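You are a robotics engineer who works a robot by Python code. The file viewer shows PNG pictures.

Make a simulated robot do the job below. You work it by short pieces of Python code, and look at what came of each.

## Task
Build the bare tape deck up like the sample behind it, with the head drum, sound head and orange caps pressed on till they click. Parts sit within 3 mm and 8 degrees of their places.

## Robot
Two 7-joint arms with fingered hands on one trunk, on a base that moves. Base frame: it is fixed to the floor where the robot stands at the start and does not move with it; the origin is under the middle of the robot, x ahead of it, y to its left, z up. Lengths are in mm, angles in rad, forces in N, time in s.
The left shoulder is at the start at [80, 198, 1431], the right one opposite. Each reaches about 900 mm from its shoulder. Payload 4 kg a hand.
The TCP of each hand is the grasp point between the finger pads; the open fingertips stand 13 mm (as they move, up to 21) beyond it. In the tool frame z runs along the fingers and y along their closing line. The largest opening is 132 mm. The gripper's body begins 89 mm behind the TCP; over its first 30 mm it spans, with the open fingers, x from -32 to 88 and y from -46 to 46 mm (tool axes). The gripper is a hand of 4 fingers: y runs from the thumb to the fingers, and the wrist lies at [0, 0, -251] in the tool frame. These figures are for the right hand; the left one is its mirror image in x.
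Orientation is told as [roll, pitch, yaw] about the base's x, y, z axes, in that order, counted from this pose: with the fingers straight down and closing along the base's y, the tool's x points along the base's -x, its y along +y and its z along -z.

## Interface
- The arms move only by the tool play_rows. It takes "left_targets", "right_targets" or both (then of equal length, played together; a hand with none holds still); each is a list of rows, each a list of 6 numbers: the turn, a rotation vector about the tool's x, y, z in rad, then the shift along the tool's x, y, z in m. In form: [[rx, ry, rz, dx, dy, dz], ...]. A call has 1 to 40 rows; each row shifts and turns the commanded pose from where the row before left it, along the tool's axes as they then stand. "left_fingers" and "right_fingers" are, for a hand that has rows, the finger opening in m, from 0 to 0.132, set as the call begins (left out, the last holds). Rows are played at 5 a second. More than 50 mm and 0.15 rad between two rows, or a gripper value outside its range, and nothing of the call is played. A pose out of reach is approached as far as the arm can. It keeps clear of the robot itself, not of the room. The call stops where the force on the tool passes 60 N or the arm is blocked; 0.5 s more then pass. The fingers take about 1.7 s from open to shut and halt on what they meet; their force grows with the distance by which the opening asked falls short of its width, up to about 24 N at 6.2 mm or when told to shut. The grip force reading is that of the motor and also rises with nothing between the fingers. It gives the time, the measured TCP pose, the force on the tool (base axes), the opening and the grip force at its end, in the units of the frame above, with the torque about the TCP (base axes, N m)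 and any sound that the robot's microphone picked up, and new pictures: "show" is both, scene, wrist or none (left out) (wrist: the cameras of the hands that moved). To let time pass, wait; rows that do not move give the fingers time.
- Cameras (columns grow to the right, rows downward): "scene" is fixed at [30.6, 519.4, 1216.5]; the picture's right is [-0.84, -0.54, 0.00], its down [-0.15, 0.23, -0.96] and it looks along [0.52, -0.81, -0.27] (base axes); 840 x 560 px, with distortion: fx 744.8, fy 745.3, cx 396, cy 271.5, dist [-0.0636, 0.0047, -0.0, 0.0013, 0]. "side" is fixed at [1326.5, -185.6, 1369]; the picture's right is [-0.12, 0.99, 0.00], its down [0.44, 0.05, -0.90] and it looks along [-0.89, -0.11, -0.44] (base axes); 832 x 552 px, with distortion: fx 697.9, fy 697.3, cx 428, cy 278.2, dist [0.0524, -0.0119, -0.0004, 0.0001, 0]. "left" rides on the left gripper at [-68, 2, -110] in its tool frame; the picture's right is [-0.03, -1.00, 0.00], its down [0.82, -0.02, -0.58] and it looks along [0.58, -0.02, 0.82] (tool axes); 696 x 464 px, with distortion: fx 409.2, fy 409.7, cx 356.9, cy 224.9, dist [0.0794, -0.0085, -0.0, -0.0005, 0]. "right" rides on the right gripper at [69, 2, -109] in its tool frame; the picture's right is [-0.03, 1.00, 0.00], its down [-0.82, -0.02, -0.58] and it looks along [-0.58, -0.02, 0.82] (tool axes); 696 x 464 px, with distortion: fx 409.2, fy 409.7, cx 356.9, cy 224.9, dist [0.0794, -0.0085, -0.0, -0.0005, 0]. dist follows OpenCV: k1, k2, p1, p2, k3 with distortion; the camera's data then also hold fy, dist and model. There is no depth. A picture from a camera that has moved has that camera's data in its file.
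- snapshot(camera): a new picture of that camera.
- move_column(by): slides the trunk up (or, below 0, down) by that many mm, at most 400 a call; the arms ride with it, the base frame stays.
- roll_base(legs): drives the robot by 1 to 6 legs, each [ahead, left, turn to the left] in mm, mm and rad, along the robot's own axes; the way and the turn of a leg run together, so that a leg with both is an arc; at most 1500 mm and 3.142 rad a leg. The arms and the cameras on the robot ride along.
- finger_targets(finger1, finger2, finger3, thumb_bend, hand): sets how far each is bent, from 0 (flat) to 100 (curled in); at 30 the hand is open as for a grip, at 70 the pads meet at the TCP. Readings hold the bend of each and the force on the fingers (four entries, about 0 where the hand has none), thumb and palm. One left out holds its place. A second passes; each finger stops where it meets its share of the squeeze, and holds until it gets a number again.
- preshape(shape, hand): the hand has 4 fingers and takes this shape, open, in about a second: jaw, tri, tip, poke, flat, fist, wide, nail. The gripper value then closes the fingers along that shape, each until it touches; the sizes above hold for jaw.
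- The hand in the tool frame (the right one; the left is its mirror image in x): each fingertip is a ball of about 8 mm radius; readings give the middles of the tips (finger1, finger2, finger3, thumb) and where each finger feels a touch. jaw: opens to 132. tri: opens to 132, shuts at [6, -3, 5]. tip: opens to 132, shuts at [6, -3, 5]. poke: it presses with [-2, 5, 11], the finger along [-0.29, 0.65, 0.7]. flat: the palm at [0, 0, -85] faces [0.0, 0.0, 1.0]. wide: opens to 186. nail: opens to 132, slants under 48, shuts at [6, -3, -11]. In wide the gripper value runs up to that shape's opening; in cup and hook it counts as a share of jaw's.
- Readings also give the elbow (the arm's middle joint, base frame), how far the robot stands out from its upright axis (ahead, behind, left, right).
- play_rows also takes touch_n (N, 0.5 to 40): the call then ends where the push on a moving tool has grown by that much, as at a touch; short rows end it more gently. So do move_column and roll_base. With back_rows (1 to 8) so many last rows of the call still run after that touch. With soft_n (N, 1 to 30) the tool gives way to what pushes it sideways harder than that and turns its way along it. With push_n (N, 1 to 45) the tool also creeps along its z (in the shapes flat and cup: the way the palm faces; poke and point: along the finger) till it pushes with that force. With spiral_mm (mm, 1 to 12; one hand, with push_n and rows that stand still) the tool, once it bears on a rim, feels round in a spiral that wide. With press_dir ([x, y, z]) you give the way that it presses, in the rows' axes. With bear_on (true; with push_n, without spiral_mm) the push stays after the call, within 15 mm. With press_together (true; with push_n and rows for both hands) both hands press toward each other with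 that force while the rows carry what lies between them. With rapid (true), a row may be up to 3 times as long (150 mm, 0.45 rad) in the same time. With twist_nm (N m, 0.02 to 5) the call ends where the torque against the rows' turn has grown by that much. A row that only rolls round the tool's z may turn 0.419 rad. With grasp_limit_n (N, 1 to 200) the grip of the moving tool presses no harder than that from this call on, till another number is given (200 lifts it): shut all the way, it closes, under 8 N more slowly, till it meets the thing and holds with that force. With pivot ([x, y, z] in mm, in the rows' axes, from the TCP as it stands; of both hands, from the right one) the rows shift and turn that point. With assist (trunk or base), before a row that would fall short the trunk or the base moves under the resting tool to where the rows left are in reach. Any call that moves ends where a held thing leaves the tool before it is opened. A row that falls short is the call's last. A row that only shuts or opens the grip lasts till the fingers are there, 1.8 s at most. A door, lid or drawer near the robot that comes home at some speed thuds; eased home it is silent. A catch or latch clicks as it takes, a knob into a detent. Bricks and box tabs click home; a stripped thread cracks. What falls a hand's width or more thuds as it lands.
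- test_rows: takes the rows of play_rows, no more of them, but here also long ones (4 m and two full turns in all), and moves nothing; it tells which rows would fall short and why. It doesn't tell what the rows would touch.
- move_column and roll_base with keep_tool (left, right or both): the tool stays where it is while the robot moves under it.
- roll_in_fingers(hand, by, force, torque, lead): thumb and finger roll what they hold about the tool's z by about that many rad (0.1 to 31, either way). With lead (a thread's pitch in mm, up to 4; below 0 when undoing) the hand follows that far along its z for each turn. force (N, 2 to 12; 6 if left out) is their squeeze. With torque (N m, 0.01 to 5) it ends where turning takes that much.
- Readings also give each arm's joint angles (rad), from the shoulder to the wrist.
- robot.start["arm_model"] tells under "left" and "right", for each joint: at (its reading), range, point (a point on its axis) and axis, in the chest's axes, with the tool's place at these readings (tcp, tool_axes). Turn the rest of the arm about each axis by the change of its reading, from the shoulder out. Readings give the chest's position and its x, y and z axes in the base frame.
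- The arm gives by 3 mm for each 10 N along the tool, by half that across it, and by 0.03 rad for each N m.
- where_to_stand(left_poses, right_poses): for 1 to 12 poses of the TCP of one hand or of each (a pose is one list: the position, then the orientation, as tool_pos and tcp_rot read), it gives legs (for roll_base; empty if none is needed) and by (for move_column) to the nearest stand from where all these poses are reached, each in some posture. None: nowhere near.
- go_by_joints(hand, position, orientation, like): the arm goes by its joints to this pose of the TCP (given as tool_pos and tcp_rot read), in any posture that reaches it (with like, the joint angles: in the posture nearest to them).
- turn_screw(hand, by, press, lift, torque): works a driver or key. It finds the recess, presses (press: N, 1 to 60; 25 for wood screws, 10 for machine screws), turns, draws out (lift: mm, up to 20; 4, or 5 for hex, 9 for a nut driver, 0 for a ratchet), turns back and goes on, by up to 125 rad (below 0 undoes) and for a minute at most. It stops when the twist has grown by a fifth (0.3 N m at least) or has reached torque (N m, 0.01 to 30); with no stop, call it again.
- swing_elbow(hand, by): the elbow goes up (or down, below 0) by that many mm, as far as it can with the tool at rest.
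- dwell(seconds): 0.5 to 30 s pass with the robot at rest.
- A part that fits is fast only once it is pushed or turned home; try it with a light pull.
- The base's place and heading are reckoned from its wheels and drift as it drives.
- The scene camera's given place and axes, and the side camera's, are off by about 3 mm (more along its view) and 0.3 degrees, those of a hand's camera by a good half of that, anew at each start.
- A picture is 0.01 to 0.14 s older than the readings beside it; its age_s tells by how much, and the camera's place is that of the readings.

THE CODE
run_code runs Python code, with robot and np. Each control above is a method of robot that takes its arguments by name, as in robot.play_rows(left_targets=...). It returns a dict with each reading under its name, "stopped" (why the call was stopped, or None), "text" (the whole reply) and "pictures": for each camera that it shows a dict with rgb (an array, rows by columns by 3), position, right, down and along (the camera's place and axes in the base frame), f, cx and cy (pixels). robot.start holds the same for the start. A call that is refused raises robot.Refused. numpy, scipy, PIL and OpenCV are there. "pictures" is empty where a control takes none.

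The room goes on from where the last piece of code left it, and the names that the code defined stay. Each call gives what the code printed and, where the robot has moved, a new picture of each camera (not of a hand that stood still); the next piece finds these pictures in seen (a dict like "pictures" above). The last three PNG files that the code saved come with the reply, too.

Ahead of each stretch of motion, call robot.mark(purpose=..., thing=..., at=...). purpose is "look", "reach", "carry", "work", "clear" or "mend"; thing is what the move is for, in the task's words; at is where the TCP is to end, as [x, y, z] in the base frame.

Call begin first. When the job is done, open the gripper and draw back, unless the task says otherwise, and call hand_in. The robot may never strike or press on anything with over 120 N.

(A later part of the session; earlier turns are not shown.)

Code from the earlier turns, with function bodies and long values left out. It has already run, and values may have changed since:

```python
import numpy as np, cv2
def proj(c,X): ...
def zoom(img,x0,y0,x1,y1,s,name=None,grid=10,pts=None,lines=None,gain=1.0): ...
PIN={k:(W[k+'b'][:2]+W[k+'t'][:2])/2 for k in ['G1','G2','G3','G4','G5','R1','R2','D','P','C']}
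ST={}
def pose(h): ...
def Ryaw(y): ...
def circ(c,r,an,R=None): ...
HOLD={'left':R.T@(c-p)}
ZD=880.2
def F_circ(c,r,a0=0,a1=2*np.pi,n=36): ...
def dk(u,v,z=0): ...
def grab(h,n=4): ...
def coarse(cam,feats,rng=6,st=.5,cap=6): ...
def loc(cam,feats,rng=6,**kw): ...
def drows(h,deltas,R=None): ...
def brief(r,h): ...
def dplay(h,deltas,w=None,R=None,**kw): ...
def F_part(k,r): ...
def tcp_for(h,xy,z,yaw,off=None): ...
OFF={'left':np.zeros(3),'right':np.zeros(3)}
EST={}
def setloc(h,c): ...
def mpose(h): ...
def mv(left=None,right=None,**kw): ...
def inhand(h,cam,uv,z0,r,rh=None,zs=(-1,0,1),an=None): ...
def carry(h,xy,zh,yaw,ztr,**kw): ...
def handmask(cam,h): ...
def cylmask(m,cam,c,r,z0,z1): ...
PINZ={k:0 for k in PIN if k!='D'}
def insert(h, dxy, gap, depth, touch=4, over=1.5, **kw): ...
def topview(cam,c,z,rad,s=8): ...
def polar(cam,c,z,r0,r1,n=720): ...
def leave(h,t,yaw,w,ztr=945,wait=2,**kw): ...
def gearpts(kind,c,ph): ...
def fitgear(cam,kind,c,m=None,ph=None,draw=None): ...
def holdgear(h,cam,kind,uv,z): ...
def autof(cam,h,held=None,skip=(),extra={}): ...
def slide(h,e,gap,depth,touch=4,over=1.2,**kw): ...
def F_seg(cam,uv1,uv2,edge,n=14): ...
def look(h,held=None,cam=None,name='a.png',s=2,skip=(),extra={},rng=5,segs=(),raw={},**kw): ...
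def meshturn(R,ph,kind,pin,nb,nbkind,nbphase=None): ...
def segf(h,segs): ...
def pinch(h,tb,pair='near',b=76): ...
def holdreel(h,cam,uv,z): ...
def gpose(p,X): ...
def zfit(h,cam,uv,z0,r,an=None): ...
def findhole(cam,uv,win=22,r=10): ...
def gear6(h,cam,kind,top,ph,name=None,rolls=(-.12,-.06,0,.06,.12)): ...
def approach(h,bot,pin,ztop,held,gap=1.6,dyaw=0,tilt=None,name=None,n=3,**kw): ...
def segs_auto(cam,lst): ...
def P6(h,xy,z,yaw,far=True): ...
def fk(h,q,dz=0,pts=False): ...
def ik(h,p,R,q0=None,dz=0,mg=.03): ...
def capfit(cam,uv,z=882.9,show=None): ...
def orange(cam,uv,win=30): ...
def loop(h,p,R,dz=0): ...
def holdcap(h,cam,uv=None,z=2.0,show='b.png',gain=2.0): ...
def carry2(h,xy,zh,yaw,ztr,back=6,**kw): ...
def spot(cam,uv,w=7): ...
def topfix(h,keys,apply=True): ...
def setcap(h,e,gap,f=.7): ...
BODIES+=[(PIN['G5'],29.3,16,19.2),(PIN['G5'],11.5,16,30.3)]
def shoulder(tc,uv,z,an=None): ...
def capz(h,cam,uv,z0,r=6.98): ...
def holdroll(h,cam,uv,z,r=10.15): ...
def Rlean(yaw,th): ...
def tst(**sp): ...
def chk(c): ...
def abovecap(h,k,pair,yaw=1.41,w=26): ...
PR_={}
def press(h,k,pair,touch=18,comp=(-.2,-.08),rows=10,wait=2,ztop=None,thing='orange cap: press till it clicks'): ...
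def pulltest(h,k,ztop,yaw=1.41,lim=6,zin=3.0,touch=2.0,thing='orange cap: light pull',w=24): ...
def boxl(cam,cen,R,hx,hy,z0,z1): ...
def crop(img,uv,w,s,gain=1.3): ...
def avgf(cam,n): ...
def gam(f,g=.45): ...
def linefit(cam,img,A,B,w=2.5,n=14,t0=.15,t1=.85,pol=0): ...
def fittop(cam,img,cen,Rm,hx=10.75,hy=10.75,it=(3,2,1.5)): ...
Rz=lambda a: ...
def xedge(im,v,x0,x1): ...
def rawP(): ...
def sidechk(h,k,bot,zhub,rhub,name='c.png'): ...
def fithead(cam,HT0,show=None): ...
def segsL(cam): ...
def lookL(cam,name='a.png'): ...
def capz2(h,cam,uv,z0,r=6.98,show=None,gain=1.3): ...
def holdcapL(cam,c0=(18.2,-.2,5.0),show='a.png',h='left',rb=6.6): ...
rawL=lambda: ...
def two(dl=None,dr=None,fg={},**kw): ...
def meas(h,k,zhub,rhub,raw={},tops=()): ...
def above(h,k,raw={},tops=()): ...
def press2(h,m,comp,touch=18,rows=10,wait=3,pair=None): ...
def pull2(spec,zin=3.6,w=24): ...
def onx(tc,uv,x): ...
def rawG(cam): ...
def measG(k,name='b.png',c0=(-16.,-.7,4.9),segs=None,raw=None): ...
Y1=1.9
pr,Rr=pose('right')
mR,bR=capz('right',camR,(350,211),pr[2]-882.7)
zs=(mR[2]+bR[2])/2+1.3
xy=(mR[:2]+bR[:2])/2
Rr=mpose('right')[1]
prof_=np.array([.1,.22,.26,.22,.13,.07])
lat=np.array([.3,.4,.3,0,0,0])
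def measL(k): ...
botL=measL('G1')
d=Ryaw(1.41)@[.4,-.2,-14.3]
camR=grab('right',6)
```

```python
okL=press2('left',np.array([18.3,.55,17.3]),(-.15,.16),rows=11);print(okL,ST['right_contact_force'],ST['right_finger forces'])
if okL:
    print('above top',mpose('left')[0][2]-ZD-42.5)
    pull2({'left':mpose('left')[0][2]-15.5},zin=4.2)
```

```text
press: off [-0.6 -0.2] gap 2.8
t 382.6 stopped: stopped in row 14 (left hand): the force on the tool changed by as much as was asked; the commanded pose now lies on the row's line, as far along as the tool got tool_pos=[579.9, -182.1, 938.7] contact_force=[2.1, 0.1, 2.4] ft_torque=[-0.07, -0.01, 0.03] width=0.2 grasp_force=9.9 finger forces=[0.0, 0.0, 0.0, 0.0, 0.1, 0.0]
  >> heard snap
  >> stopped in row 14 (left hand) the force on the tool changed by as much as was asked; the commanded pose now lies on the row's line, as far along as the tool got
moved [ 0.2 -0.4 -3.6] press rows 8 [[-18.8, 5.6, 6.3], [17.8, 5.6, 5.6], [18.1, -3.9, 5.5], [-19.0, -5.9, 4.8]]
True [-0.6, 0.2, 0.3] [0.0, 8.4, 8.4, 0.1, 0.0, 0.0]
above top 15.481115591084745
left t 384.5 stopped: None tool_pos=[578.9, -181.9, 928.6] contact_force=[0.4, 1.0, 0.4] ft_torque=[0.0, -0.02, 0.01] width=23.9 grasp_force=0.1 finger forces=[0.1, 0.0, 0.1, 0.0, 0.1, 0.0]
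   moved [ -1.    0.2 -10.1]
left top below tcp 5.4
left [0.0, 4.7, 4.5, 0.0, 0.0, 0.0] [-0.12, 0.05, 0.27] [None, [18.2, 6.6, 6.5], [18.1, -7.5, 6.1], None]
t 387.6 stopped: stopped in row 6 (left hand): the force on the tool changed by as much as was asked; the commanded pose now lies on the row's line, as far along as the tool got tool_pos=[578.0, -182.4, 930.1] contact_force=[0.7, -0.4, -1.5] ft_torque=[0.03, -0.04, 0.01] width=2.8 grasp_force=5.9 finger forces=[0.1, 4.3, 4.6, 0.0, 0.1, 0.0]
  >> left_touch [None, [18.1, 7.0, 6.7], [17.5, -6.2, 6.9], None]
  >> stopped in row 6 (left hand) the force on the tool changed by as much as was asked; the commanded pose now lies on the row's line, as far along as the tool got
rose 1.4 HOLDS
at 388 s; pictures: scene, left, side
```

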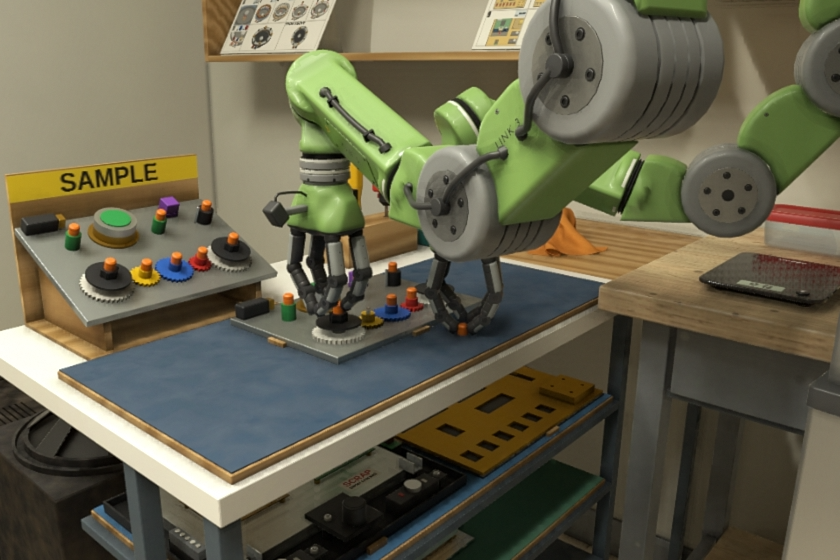

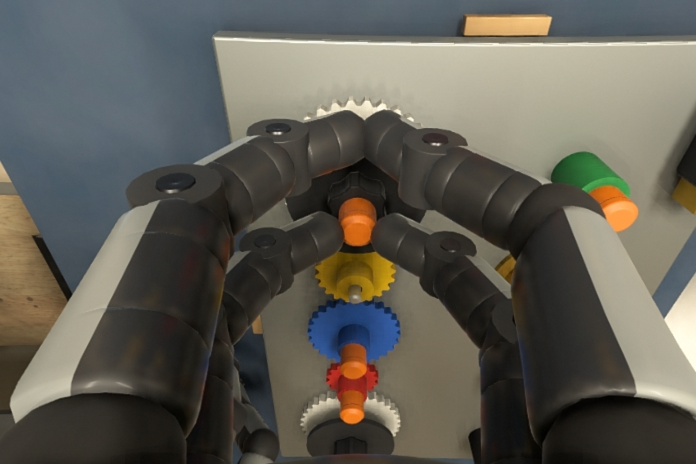

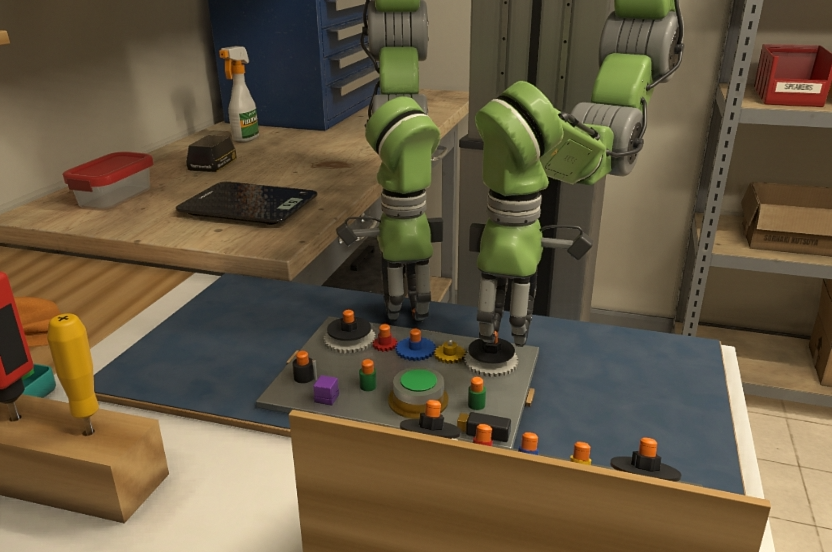

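```python
EST.clear();YG=2.48;HOLD['right']=np.array([-17.5,-.4,3.5]);OFF['right']=np.array([-2.,-.3,0.])
sR,tR=carry2('right',PIN['G2'],ZD+23.2+5.5+16.1,YG,950,wait=4)
pl=mpose('left')[0];sL=dict(wps=[np.r_[pl[:2],965],[520,10,1010]],yaw=1.41,w=40,wait=2,n=9)
if tst(left=sL,right=sR):
    robot.mark(purpose='carry',thing='last orange cap to the yellow gear pin (left hand lets go and draws back)',at=(tR-OFF['right']).tolist())
    mv(left=sL,right=sR)
    camR=grab('right',6);botR=holdcapL(camR,c0=(-17.4,-.4,4.8),h='right',show='b.png')
```

```text
11 every row is in reach
left t 391.1 stopped: None tool_pos=[523.4, 8.3, 1012.6] contact_force=[0.2, 0.2, 0.0] ft_torque=[-0.03, -0.02, -0.01] width=39.5 grasp_force=0.1 finger forces=[0.0, 0.1, 0.1, 0.0, 0.0, 0.0]
   tips [[-18.0, 27.8, 4.7], [18.5, 27.2, 5.5], [17.5, -27.8, 4.8], [-18.9, -27.9, 5.7]] read+off-aim [ 0.38 -1.38  2.08] j [ 0.34 -0.73  1.51  1.24  1.96  2.73 -1.4 ]
right t 391.1 stopped: None tool_pos=[579.6, -261.4, 925.1] contact_force=[0.0, -0.1, 0.7] ft_torque=[0.02, 0.02, 0.02] width=2.8 grasp_force=8.5 finger forces=[0.0, 8.4, 8.5, 0.0, 0.0, 0.0]
  >> right_touch [None, [-19.1, 7.1, 4.8], [-17.9, -6.9, 4.9], None]
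   tips [[17.9, 5.2, 4.1], [-17.0, 11.9, 5.4], [-17.9, -11.6, 5.0], [17.2, -5.2, 3.9]] read+off-aim [-1.1   2.04  0.1 ] j [-0.54  0.3   0.52  1.    2.3   2.29 -1.48]
shoulder [-17.12  -0.32   4.8 ] 21 base [-17.3   -0.43  16.1 ] 28 lean deg [-0.9 -0.5]
at 391 s; pictures: scene, right, left, side, b.png
```

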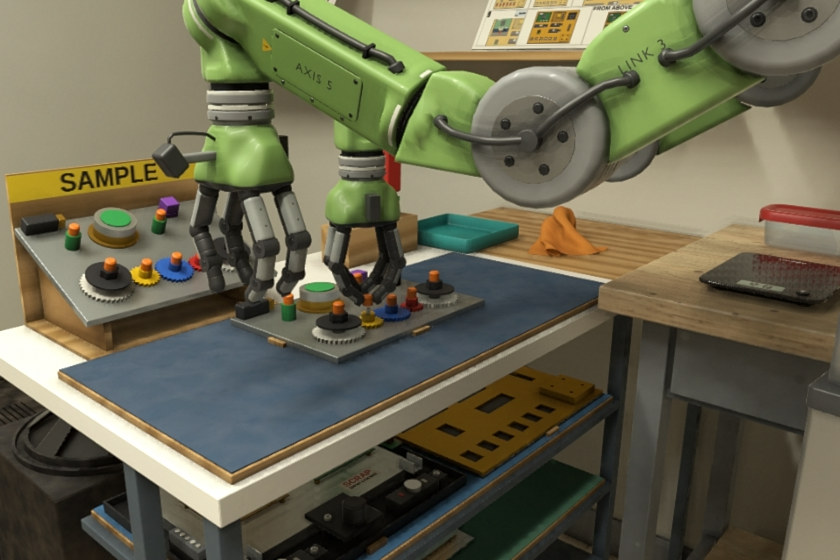

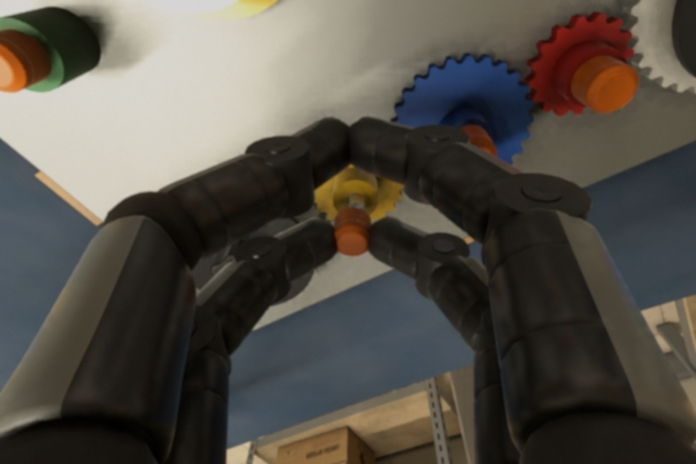

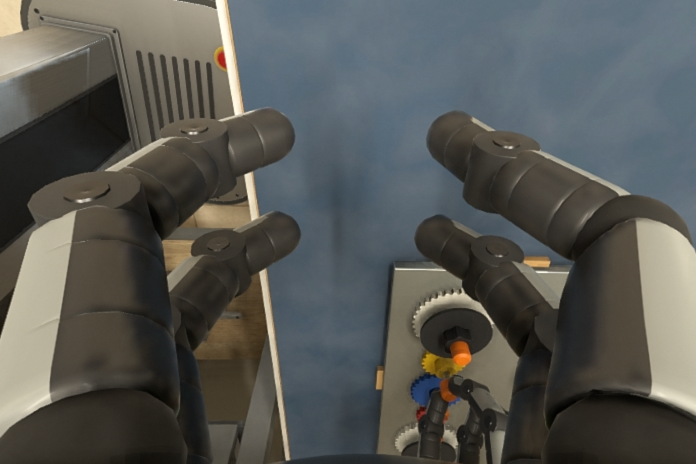

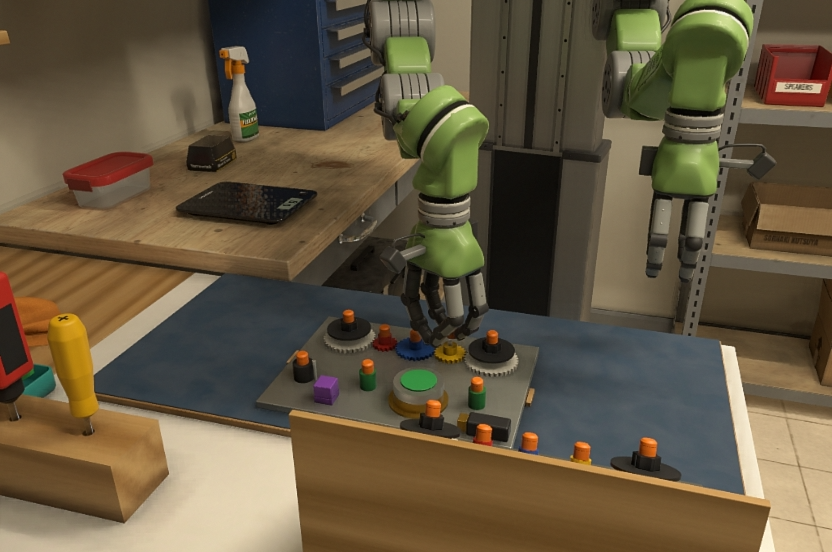

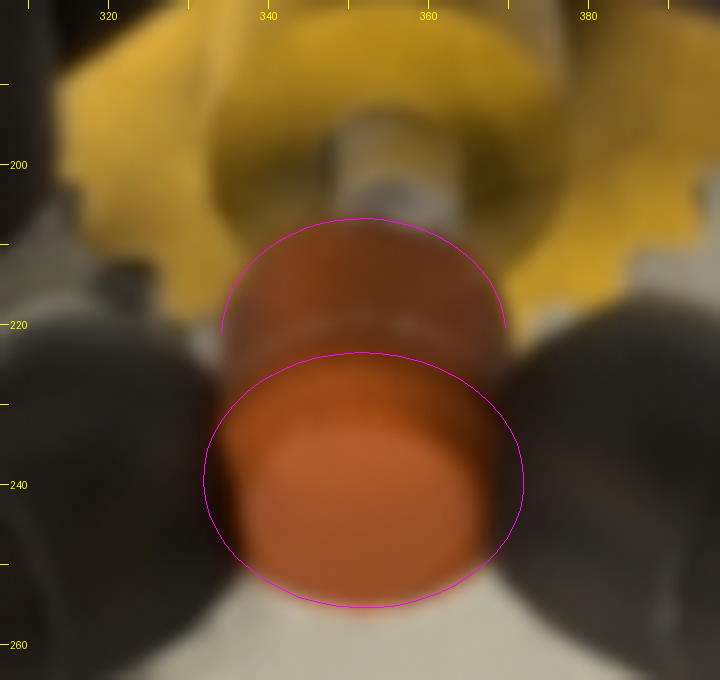

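```python
raw2={'cap4':F_circ(np.r_[PIN['G4'],ZD+27.3],6.95,2.8,5.6,14)}
seg2=[((2,139),(32,167),'L'),((258,328),(385,272),'N'),((595,183),(690,147),'N')]
botR=measG('G2',c0=(-17.4,-.4,4.8),segs=seg2,raw=raw2);sidechk('right','G2',botR,16,9.1,'c.png')
```

```text
shoulder [-17.12  -0.33   4.8 ] 20 base [-17.28  -0.42  16.1 ] 28 lean deg [-0.8 -0.4]
coarse [-1.  -1.5  0. ]
locate [-0.76 -1.27 -0.29] [-0.03  1.77  0.73] {'eN': '9/9', 's0L': '12/14', 's1N': '14/14', 's2N': '14/14', 'cap4': '6/14'}
right TCP in map [ 576.99 -261.12  924.49] rpy mrad [   3.    3. 2477.] map-read [-2.61  0.28 -0.61]
e map [ 1.5  -2.46] e hub [ 0.84 -2.23] 35 gap 4.9
at 391 s; pictures: b.png, c.png
```

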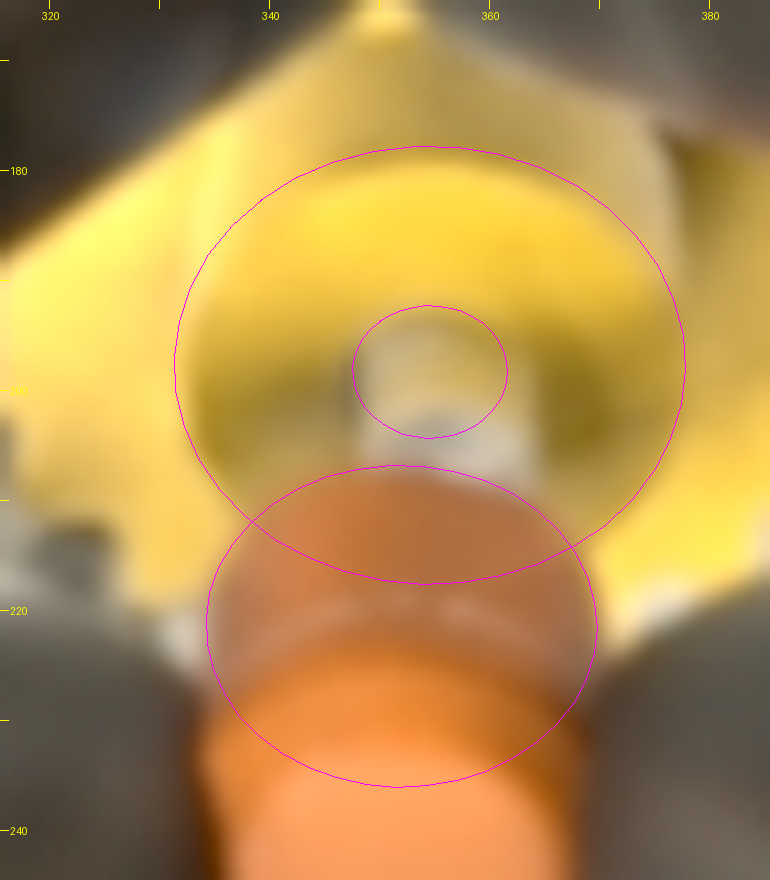

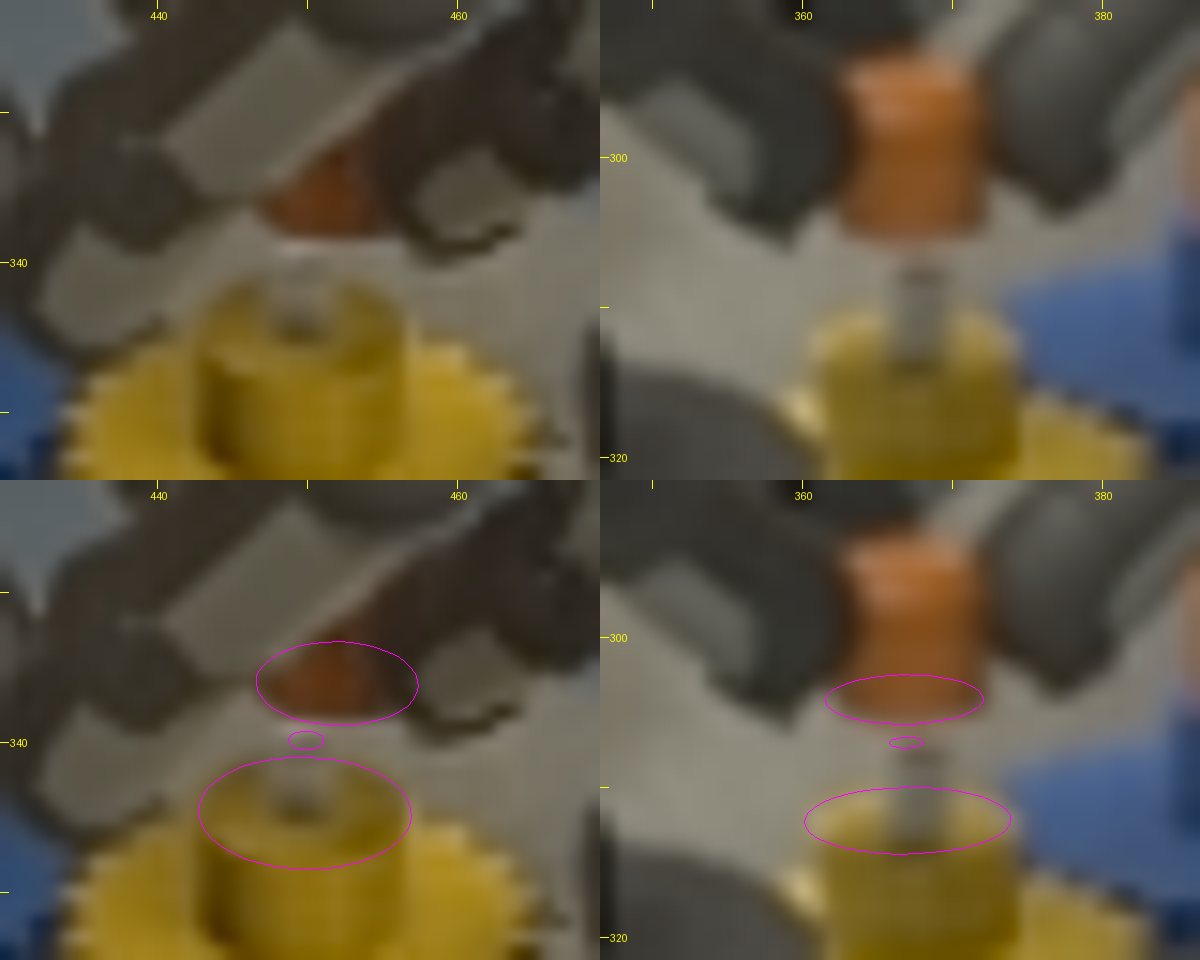

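```python
robot.mark(purpose='carry',thing='last orange cap onto the yellow gear pin',at=(pose('right')[0]+[.9,-2.7,-10.5]).tolist())
two(None,[[.28,-.82,-1.]]*3)
botR=measG('G2',c0=(-17.4,-.4,4.8),segs=seg2,raw=raw2);sidechk('right','G2',botR,16,9.1,'c.png')
```

```text
right t 392.8 stopped: None tool_pos=[581.2, -264.6, 920.3] contact_force=[-0.1, 0.0, 0.6] ft_torque=[-0.01, -0.02, -0.02] width=2.8 grasp_force=9.0 finger forces=[0.0, 8.4, 8.4, 0.0, 0.0, 0.1]
  >> right_touch [None, [-18.7, 6.7, 5.2], [-18.0, -7.4, 5.0], None]
   moved [ 1.6 -3.2 -4.8]
shoulder [-17.12  -0.33   4.8 ] 20 base [-16.99  -0.44  16.1 ] 22 lean deg [ 0.7 -0.5]
coarse [-1.5 -2.5  0. ]
locate [ 0.03 -2.28  0.86] [-0.34  3.8   0.87] {'eN': '10/10', 's0L': '8/14', 's1N': '14/14', 's2N': '14/14', 'cap4': '9/14'}
right TCP in map [ 578.27 -265.08  921.45] rpy mrad [   4.   -0. 2476.] map-read [-2.93 -0.48  1.15]
e map [-0.01  1.62] e hub [-0.28  1.97] 38 gap 2.0
at 393 s; pictures: scene, right, side, b.png, c.png
```

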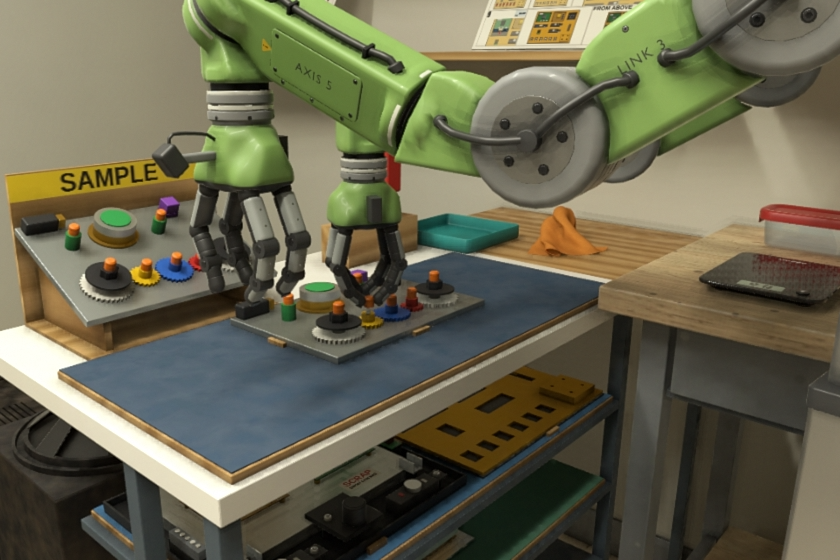

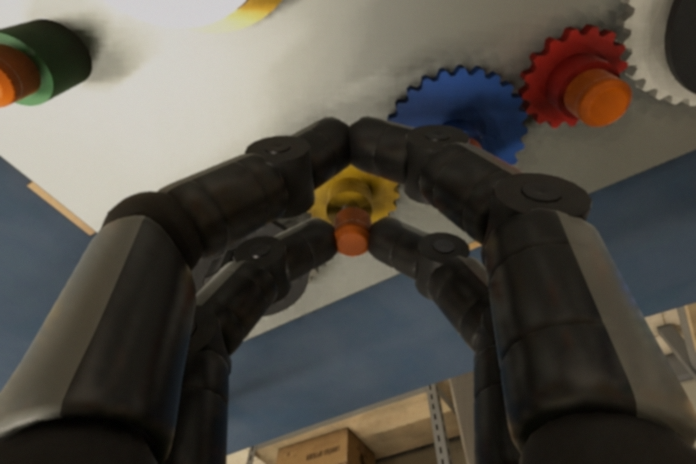

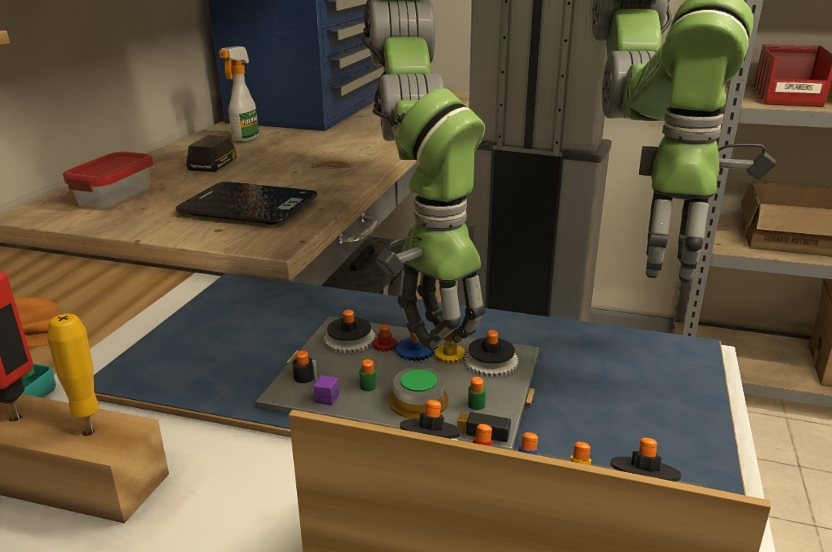

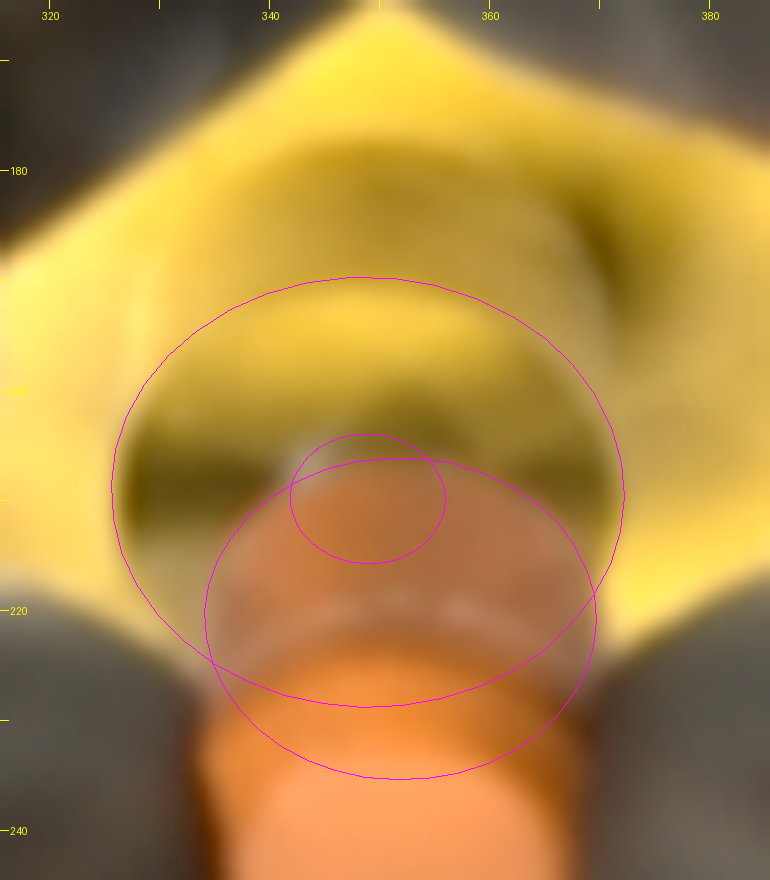

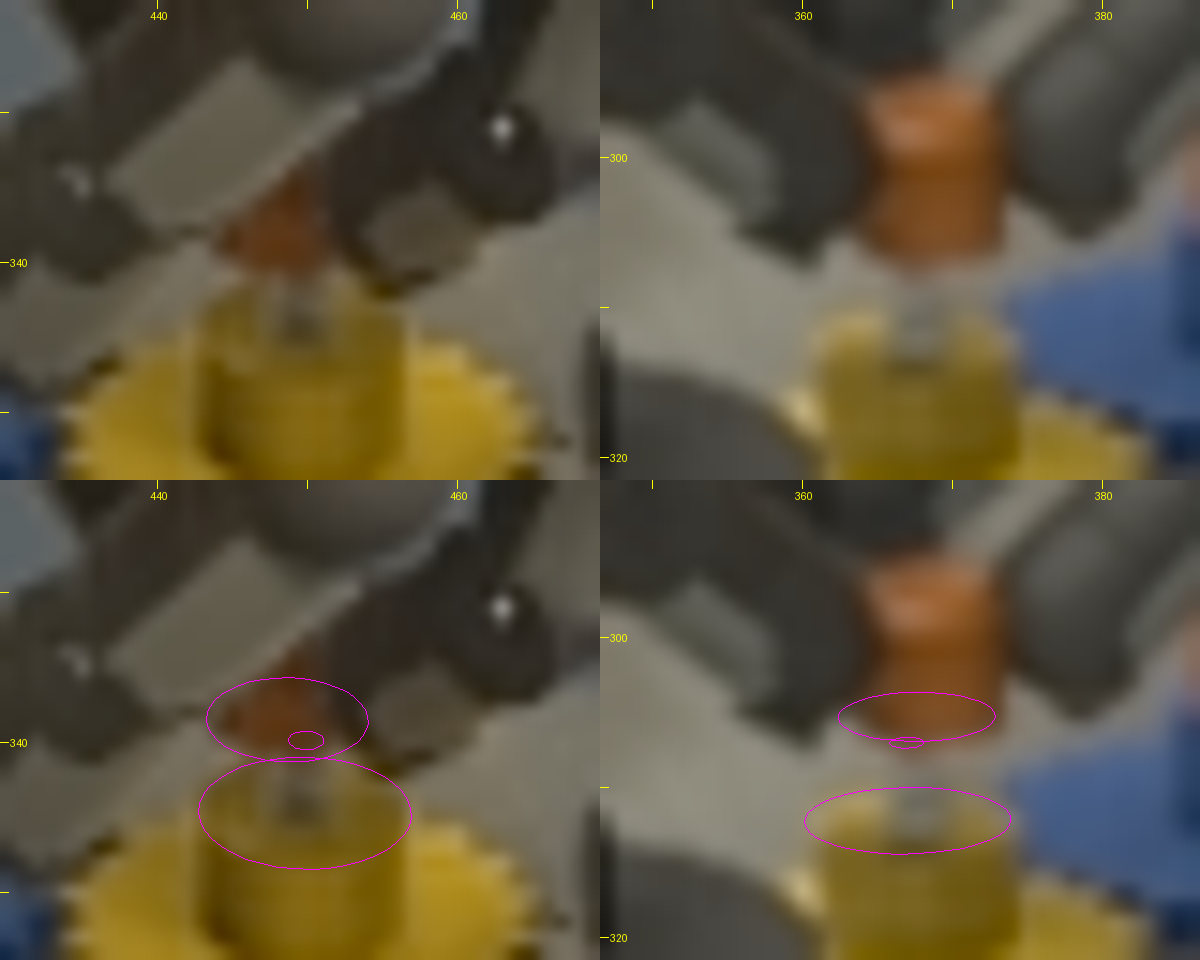

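```python
r=two(None,[[.15,.45,-.5],[0,0,-.8]]+[[0,0,-1.4]]*5,touch_n=3)
camR=grab('right',6);botR=holdcapL(camR,c0=(-17.2,-.4,4.8),h='right',show='b.png');p,R=mpose('right');sidechk('right','G2',R.T@(np.r_[PIN['G2'],ZD+18]-p),16,9.1,'c.png')
```

```text
right t 394.5 stopped: None tool_pos=[579.7, -263.6, 914.3] contact_force=[0.9, 1.3, 1.1] ft_torque=[0.0, 0.01, 0.0] width=2.9 grasp_force=8.2 finger forces=[0.1, 8.4, 9.4, 0.1, 0.1, 0.0]
  >> right_touch [None, [-17.6, 7.0, 4.6], [-18.1, -7.5, 5.7], None]
   moved [-1.5  1.  -6. ]
shoulder [-17.15  -0.43   4.8 ] 24 base [-17.05  -0.61  16.1 ] 24 lean deg [ 0.5 -0.9]
at 395 s; pictures: scene, right, side, b.png, c.png
```

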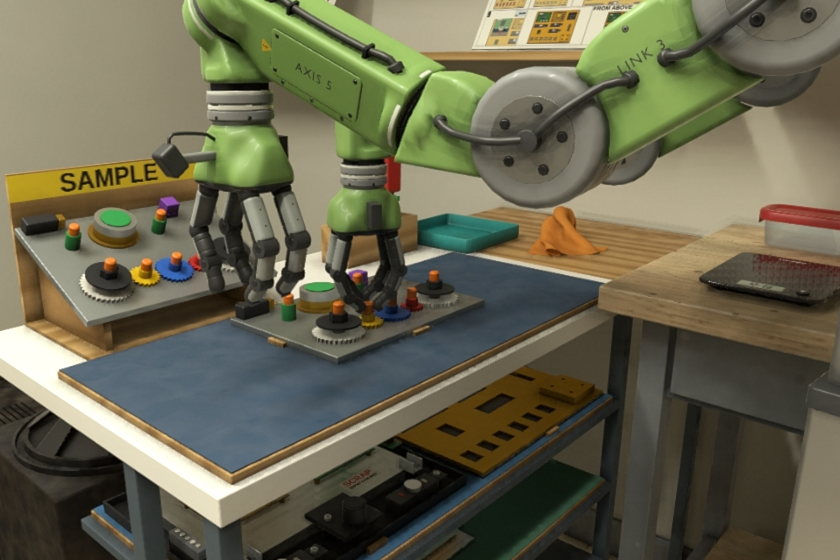

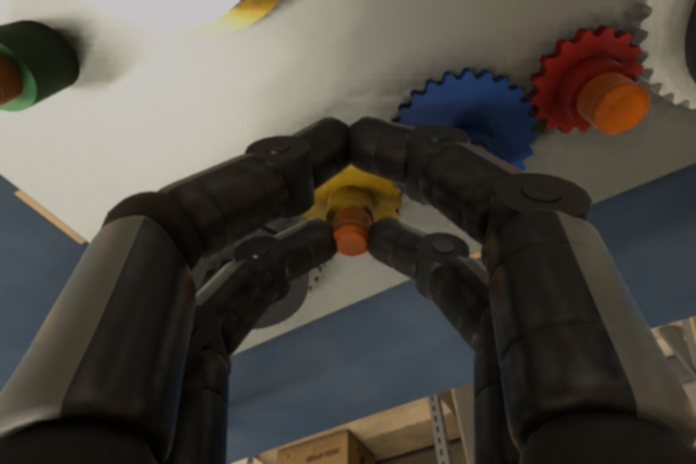

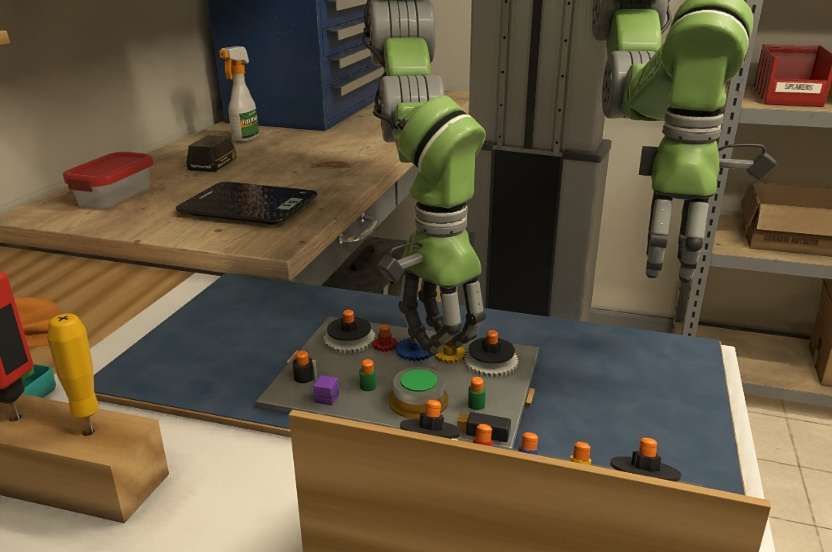

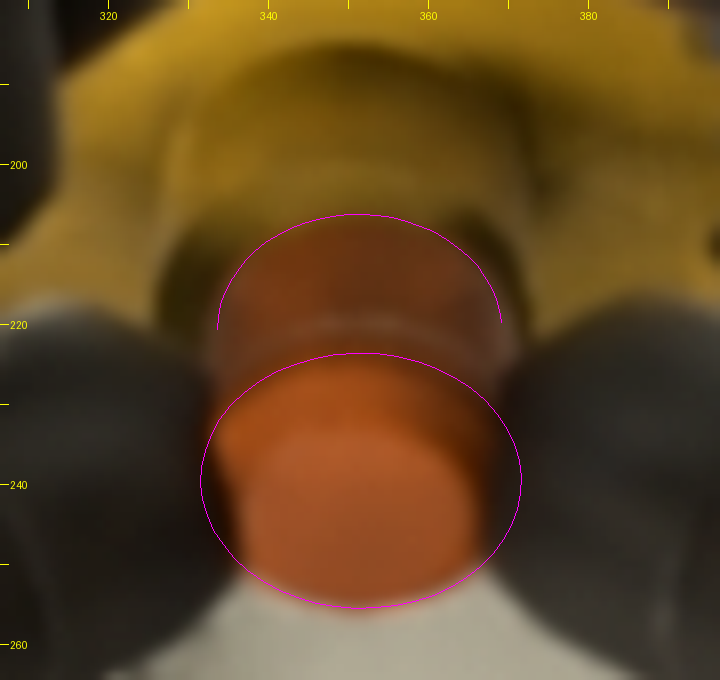

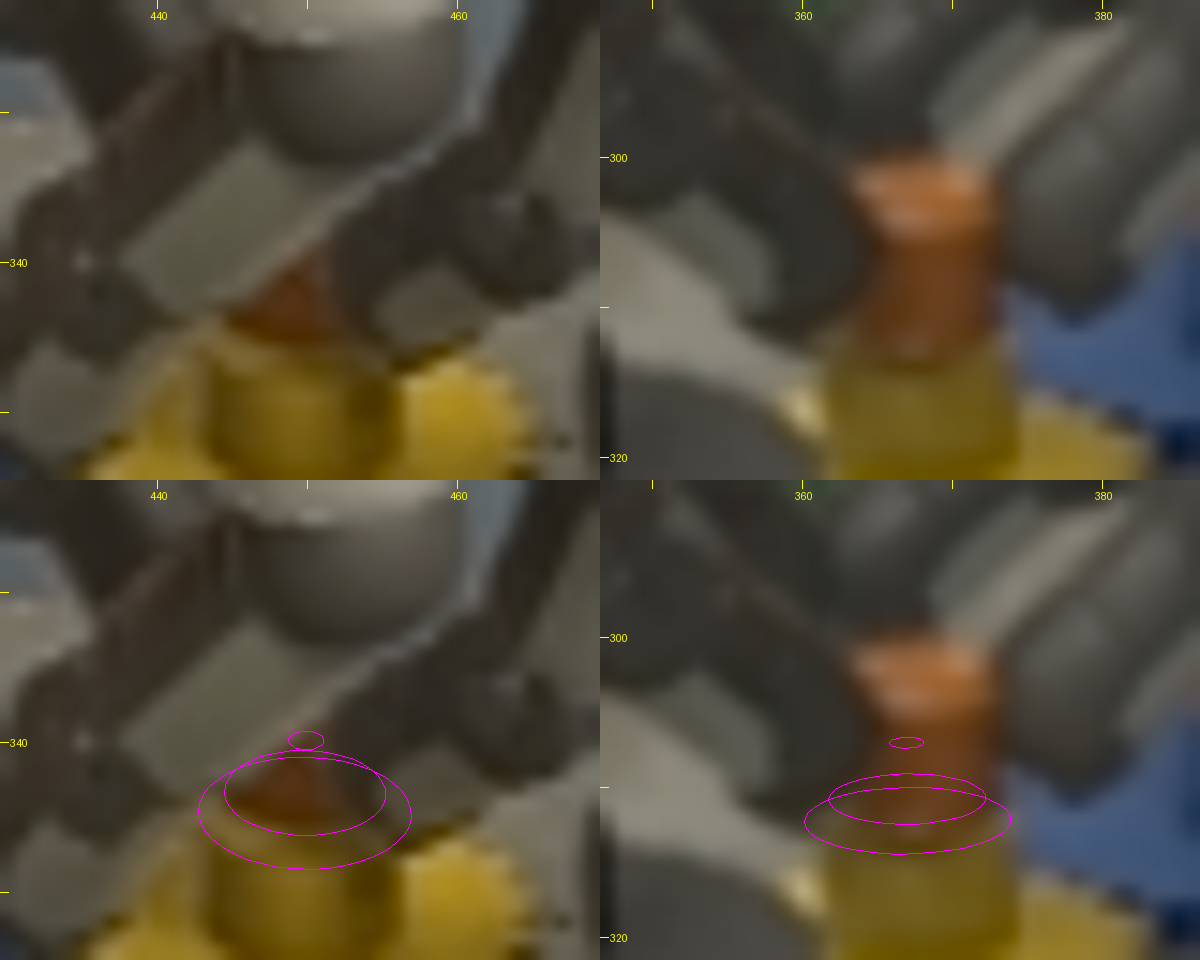

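```python
EST.clear();R=Ryaw(YG);d=R@[.8,-.7,-14.6]
robot.mark(purpose='reach',thing='last orange cap: fingertips over its top',at=(pose('right')[0]+d).tolist())
two(None,[[0,0,0],[0,0,0],d*.3,d*.45,d*.25],{'right':24})
camR=grab('right',6);print(pose('right')[0][2]+.3-ZD-30.2)
mR,bR=capz2('right',camR,(352,221),17.2,show='a.png',gain=2)
```

```text
right t 396.5 stopped: None tool_pos=[582.6, -265.3, 927.9] contact_force=[0.1, 0.4, -1.5] ft_torque=[0.01, 0.0, -0.02] width=25.1 grasp_force=0.1 finger forces=[0.0, 0.0, 0.1, 0.0, 0.1, 0.1]
   moved [ 2.9 -1.7 13.6]
17.799999999999887
shoulder [-18.06  -0.19  18.5    6.9   47.  ] by radius [-19.04  -0.23  19.91   6.98  47.  ]
at 397 s; pictures: scene, right, side, a.png
```

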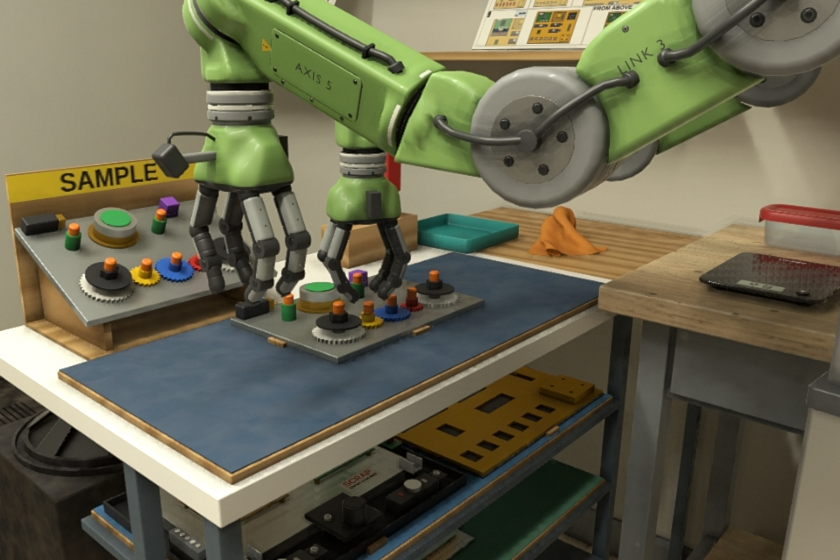

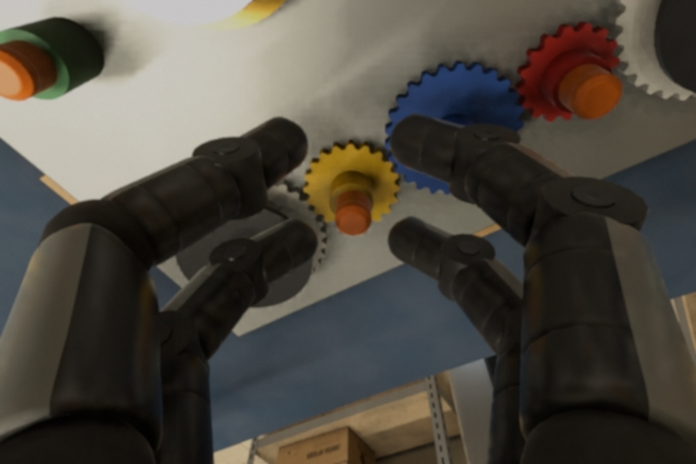

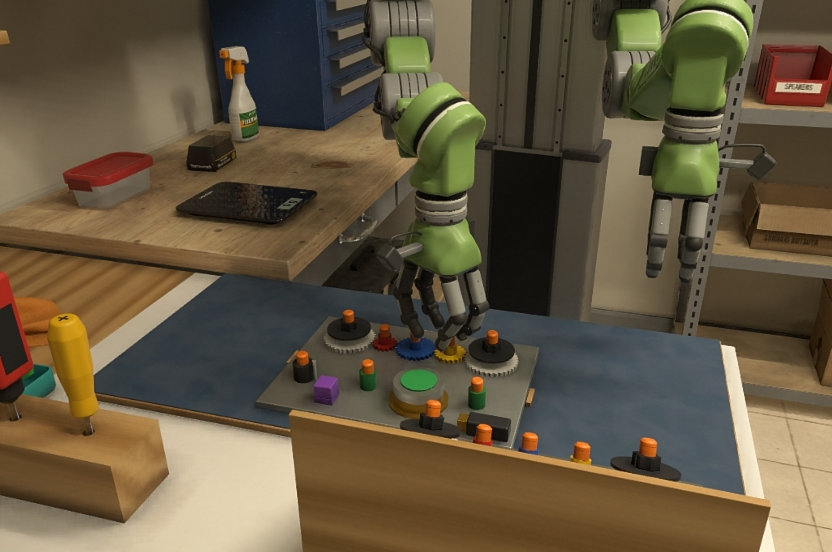

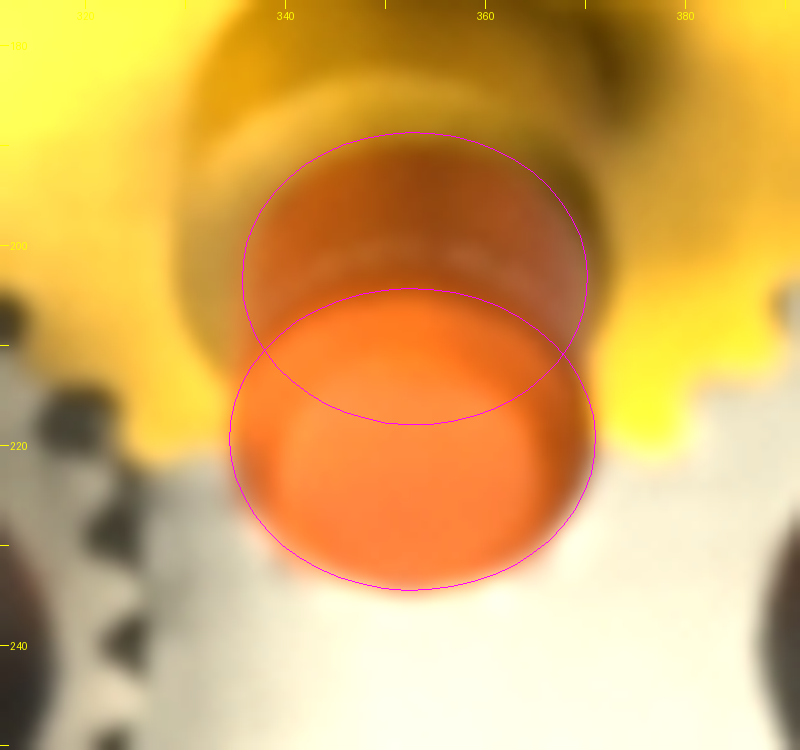

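```python
okR=press2('right',np.array([-18.3,-.2,17.6]),(-.1,-.1),rows=11);print(okR)
if okR:
    PR_['right']=np.zeros(2);print('above top',pose('right')[0][2]+.3-ZD-28.6)
    pull2({'right':mpose('right')[0][2]-15.7},zin=3.3,w=23)
```

```text
press: off [-0.1  0.3] gap 3.1
t 400.9 stopped: stopped in row 14 (right hand): the force on the tool changed by as much as was asked; the commanded pose now lies on the row's line, as far along as the tool got tool_pos=[583.7, -263.2, 925.2] contact_force=[1.2, 1.3, 2.4] ft_torque=[0.05, -0.01, -0.06] width=0.1 grasp_force=10.2 finger forces=[0.0, 0.0, 0.1, 0.1, 0.0, 0.1]
  >> heard snap
  >> stopped in row 14 (right hand) the force on the tool changed by as much as was asked; the commanded pose now lies on the row's line, as far along as the tool got
moved [ 1.1  2.1 -2.7] press rows 8 [[18.3, 4.0, 5.6], [-18.3, 5.8, 5.7], [-17.4, -4.4, 5.2], [17.3, -5.6, 5.1]]
True
above top 16.699999999999953
right t 402.8 stopped: None tool_pos=[581.9, -264.3, 914.8] contact_force=[0.1, -0.5, 0.6] ft_torque=[-0.02, 0.0, 0.0] width=22.2 grasp_force=0.0 finger forces=[0.0, 0.1, 0.0, 0.1, 0.0, 0.0]
   moved [ -1.8  -1.1 -10.4]
right top below tcp 5.3
right [0.0, 5.8, 6.2, 0.0, 0.0, 0.0] [0.2, 0.12, 0.21] [None, [-18.9, 6.6, 4.6], [-18.8, -6.8, 4.9], None]
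t 405.4 stopped: stopped in row 4 (right hand): the force on the tool changed by as much as was asked; the commanded pose now lies on the row's line, as far along as the tool got tool_pos=[581.3, -264.1, 914.7] contact_force=[1.6, -0.5, -1.7] ft_torque=[-0.03, -0.01, 0.02] width=3.0 grasp_force=5.5 finger forces=[0.1, 6.0, 6.1, 0.0, 0.0, 0.0]
  >> right_touch [None, [-18.2, 7.8, 6.2], [-18.0, -7.8, 6.2], None]
  >> stopped in row 4 (right hand) the force on the tool changed by as much as was asked; the commanded pose now lies on the row's line, as far along as the tool got
rose 0.0 HOLDS
at 405 s; pictures: scene, right, side
```

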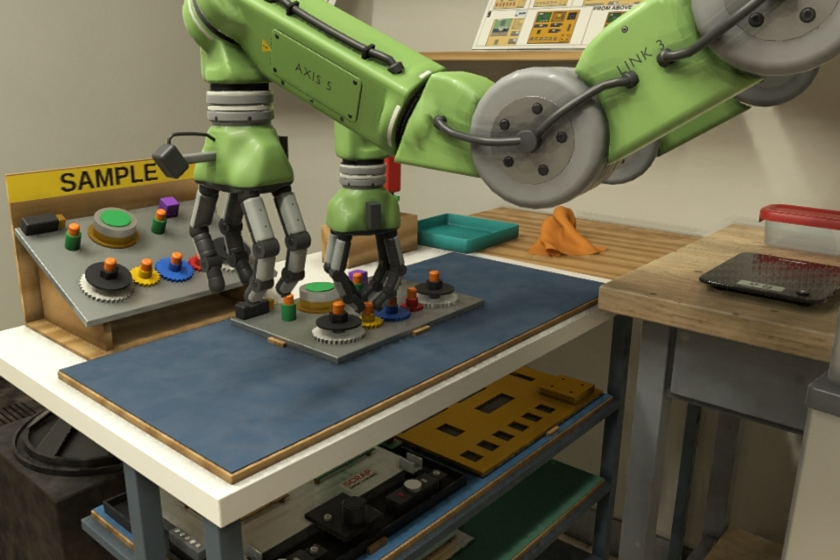

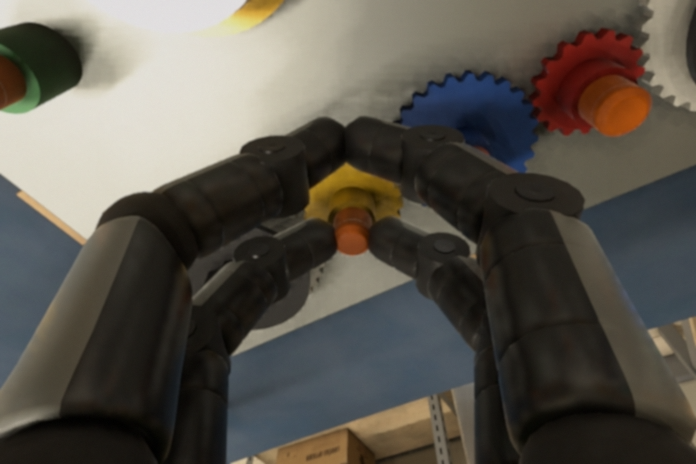

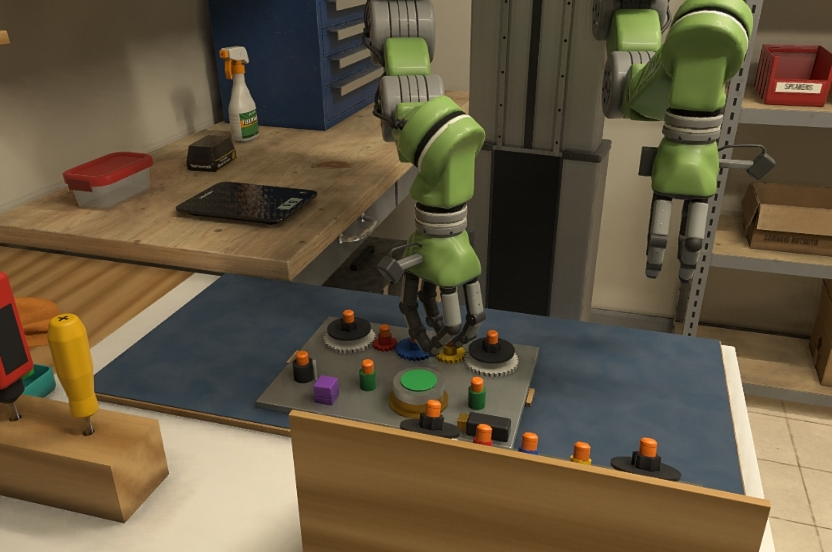

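```python
EST.clear();p,R=mpose('right');tR=np.array([590,-455,1040.])
robot.mark(purpose='clear',thing='finished tape deck',at=(tR-OFF['right']).tolist())
mv(right=dict(wps=[p+[0,0,42]],yaw=YG,w=25,wait=2,n=3))
s=dict(wps=[np.r_[p[:2]+[0,-25],1000],tR],yaw=1.41,w=125,rad=30)
if tst(right=s):mv(right=s)
```

```text
right t 407.5 stopped: None tool_pos=[581.6, -264.4, 955.0] contact_force=[-0.4, -0.8, 0.1] ft_torque=[0.01, 0.0, 0.01] width=25.5 grasp_force=0.2 finger forces=[0.1, 0.1, 0.1, 0.0, 0.1, 0.0]
   tips [[17.4, 19.7, 5.4], [-18.5, 20.9, 4.2], [-17.9, -21.1, 4.8], [18.1, -21.2, 4.7]] read+off-aim [ 0.3 -0.3 -1.7] j [-0.53  0.28  0.62  0.99  2.22  2.41 -1.57]
10 every row is in reach
right t 410.2 stopped: None tool_pos=[591.0, -454.8, 1037.7] contact_force=[0.2, 0.1, 0.8] ft_torque=[0.01, -0.01, 0.0] width=126.9 grasp_force=0.0 finger forces=[0.1, 0.0, 0.1, 0.1, 0.0, 0.0]
   tips [[17.9, 71.1, 5.8], [-18.7, 71.2, 6.2], [-18.4, -70.8, 4.8], [18.1, -71.8, 6.0]] read+off-aim [-1.93 -0.28 -1.15] j [-0.15  0.29  0.83  0.95  1.85  2.86 -1.26]
at 410 s; pictures: scene, right, side
```

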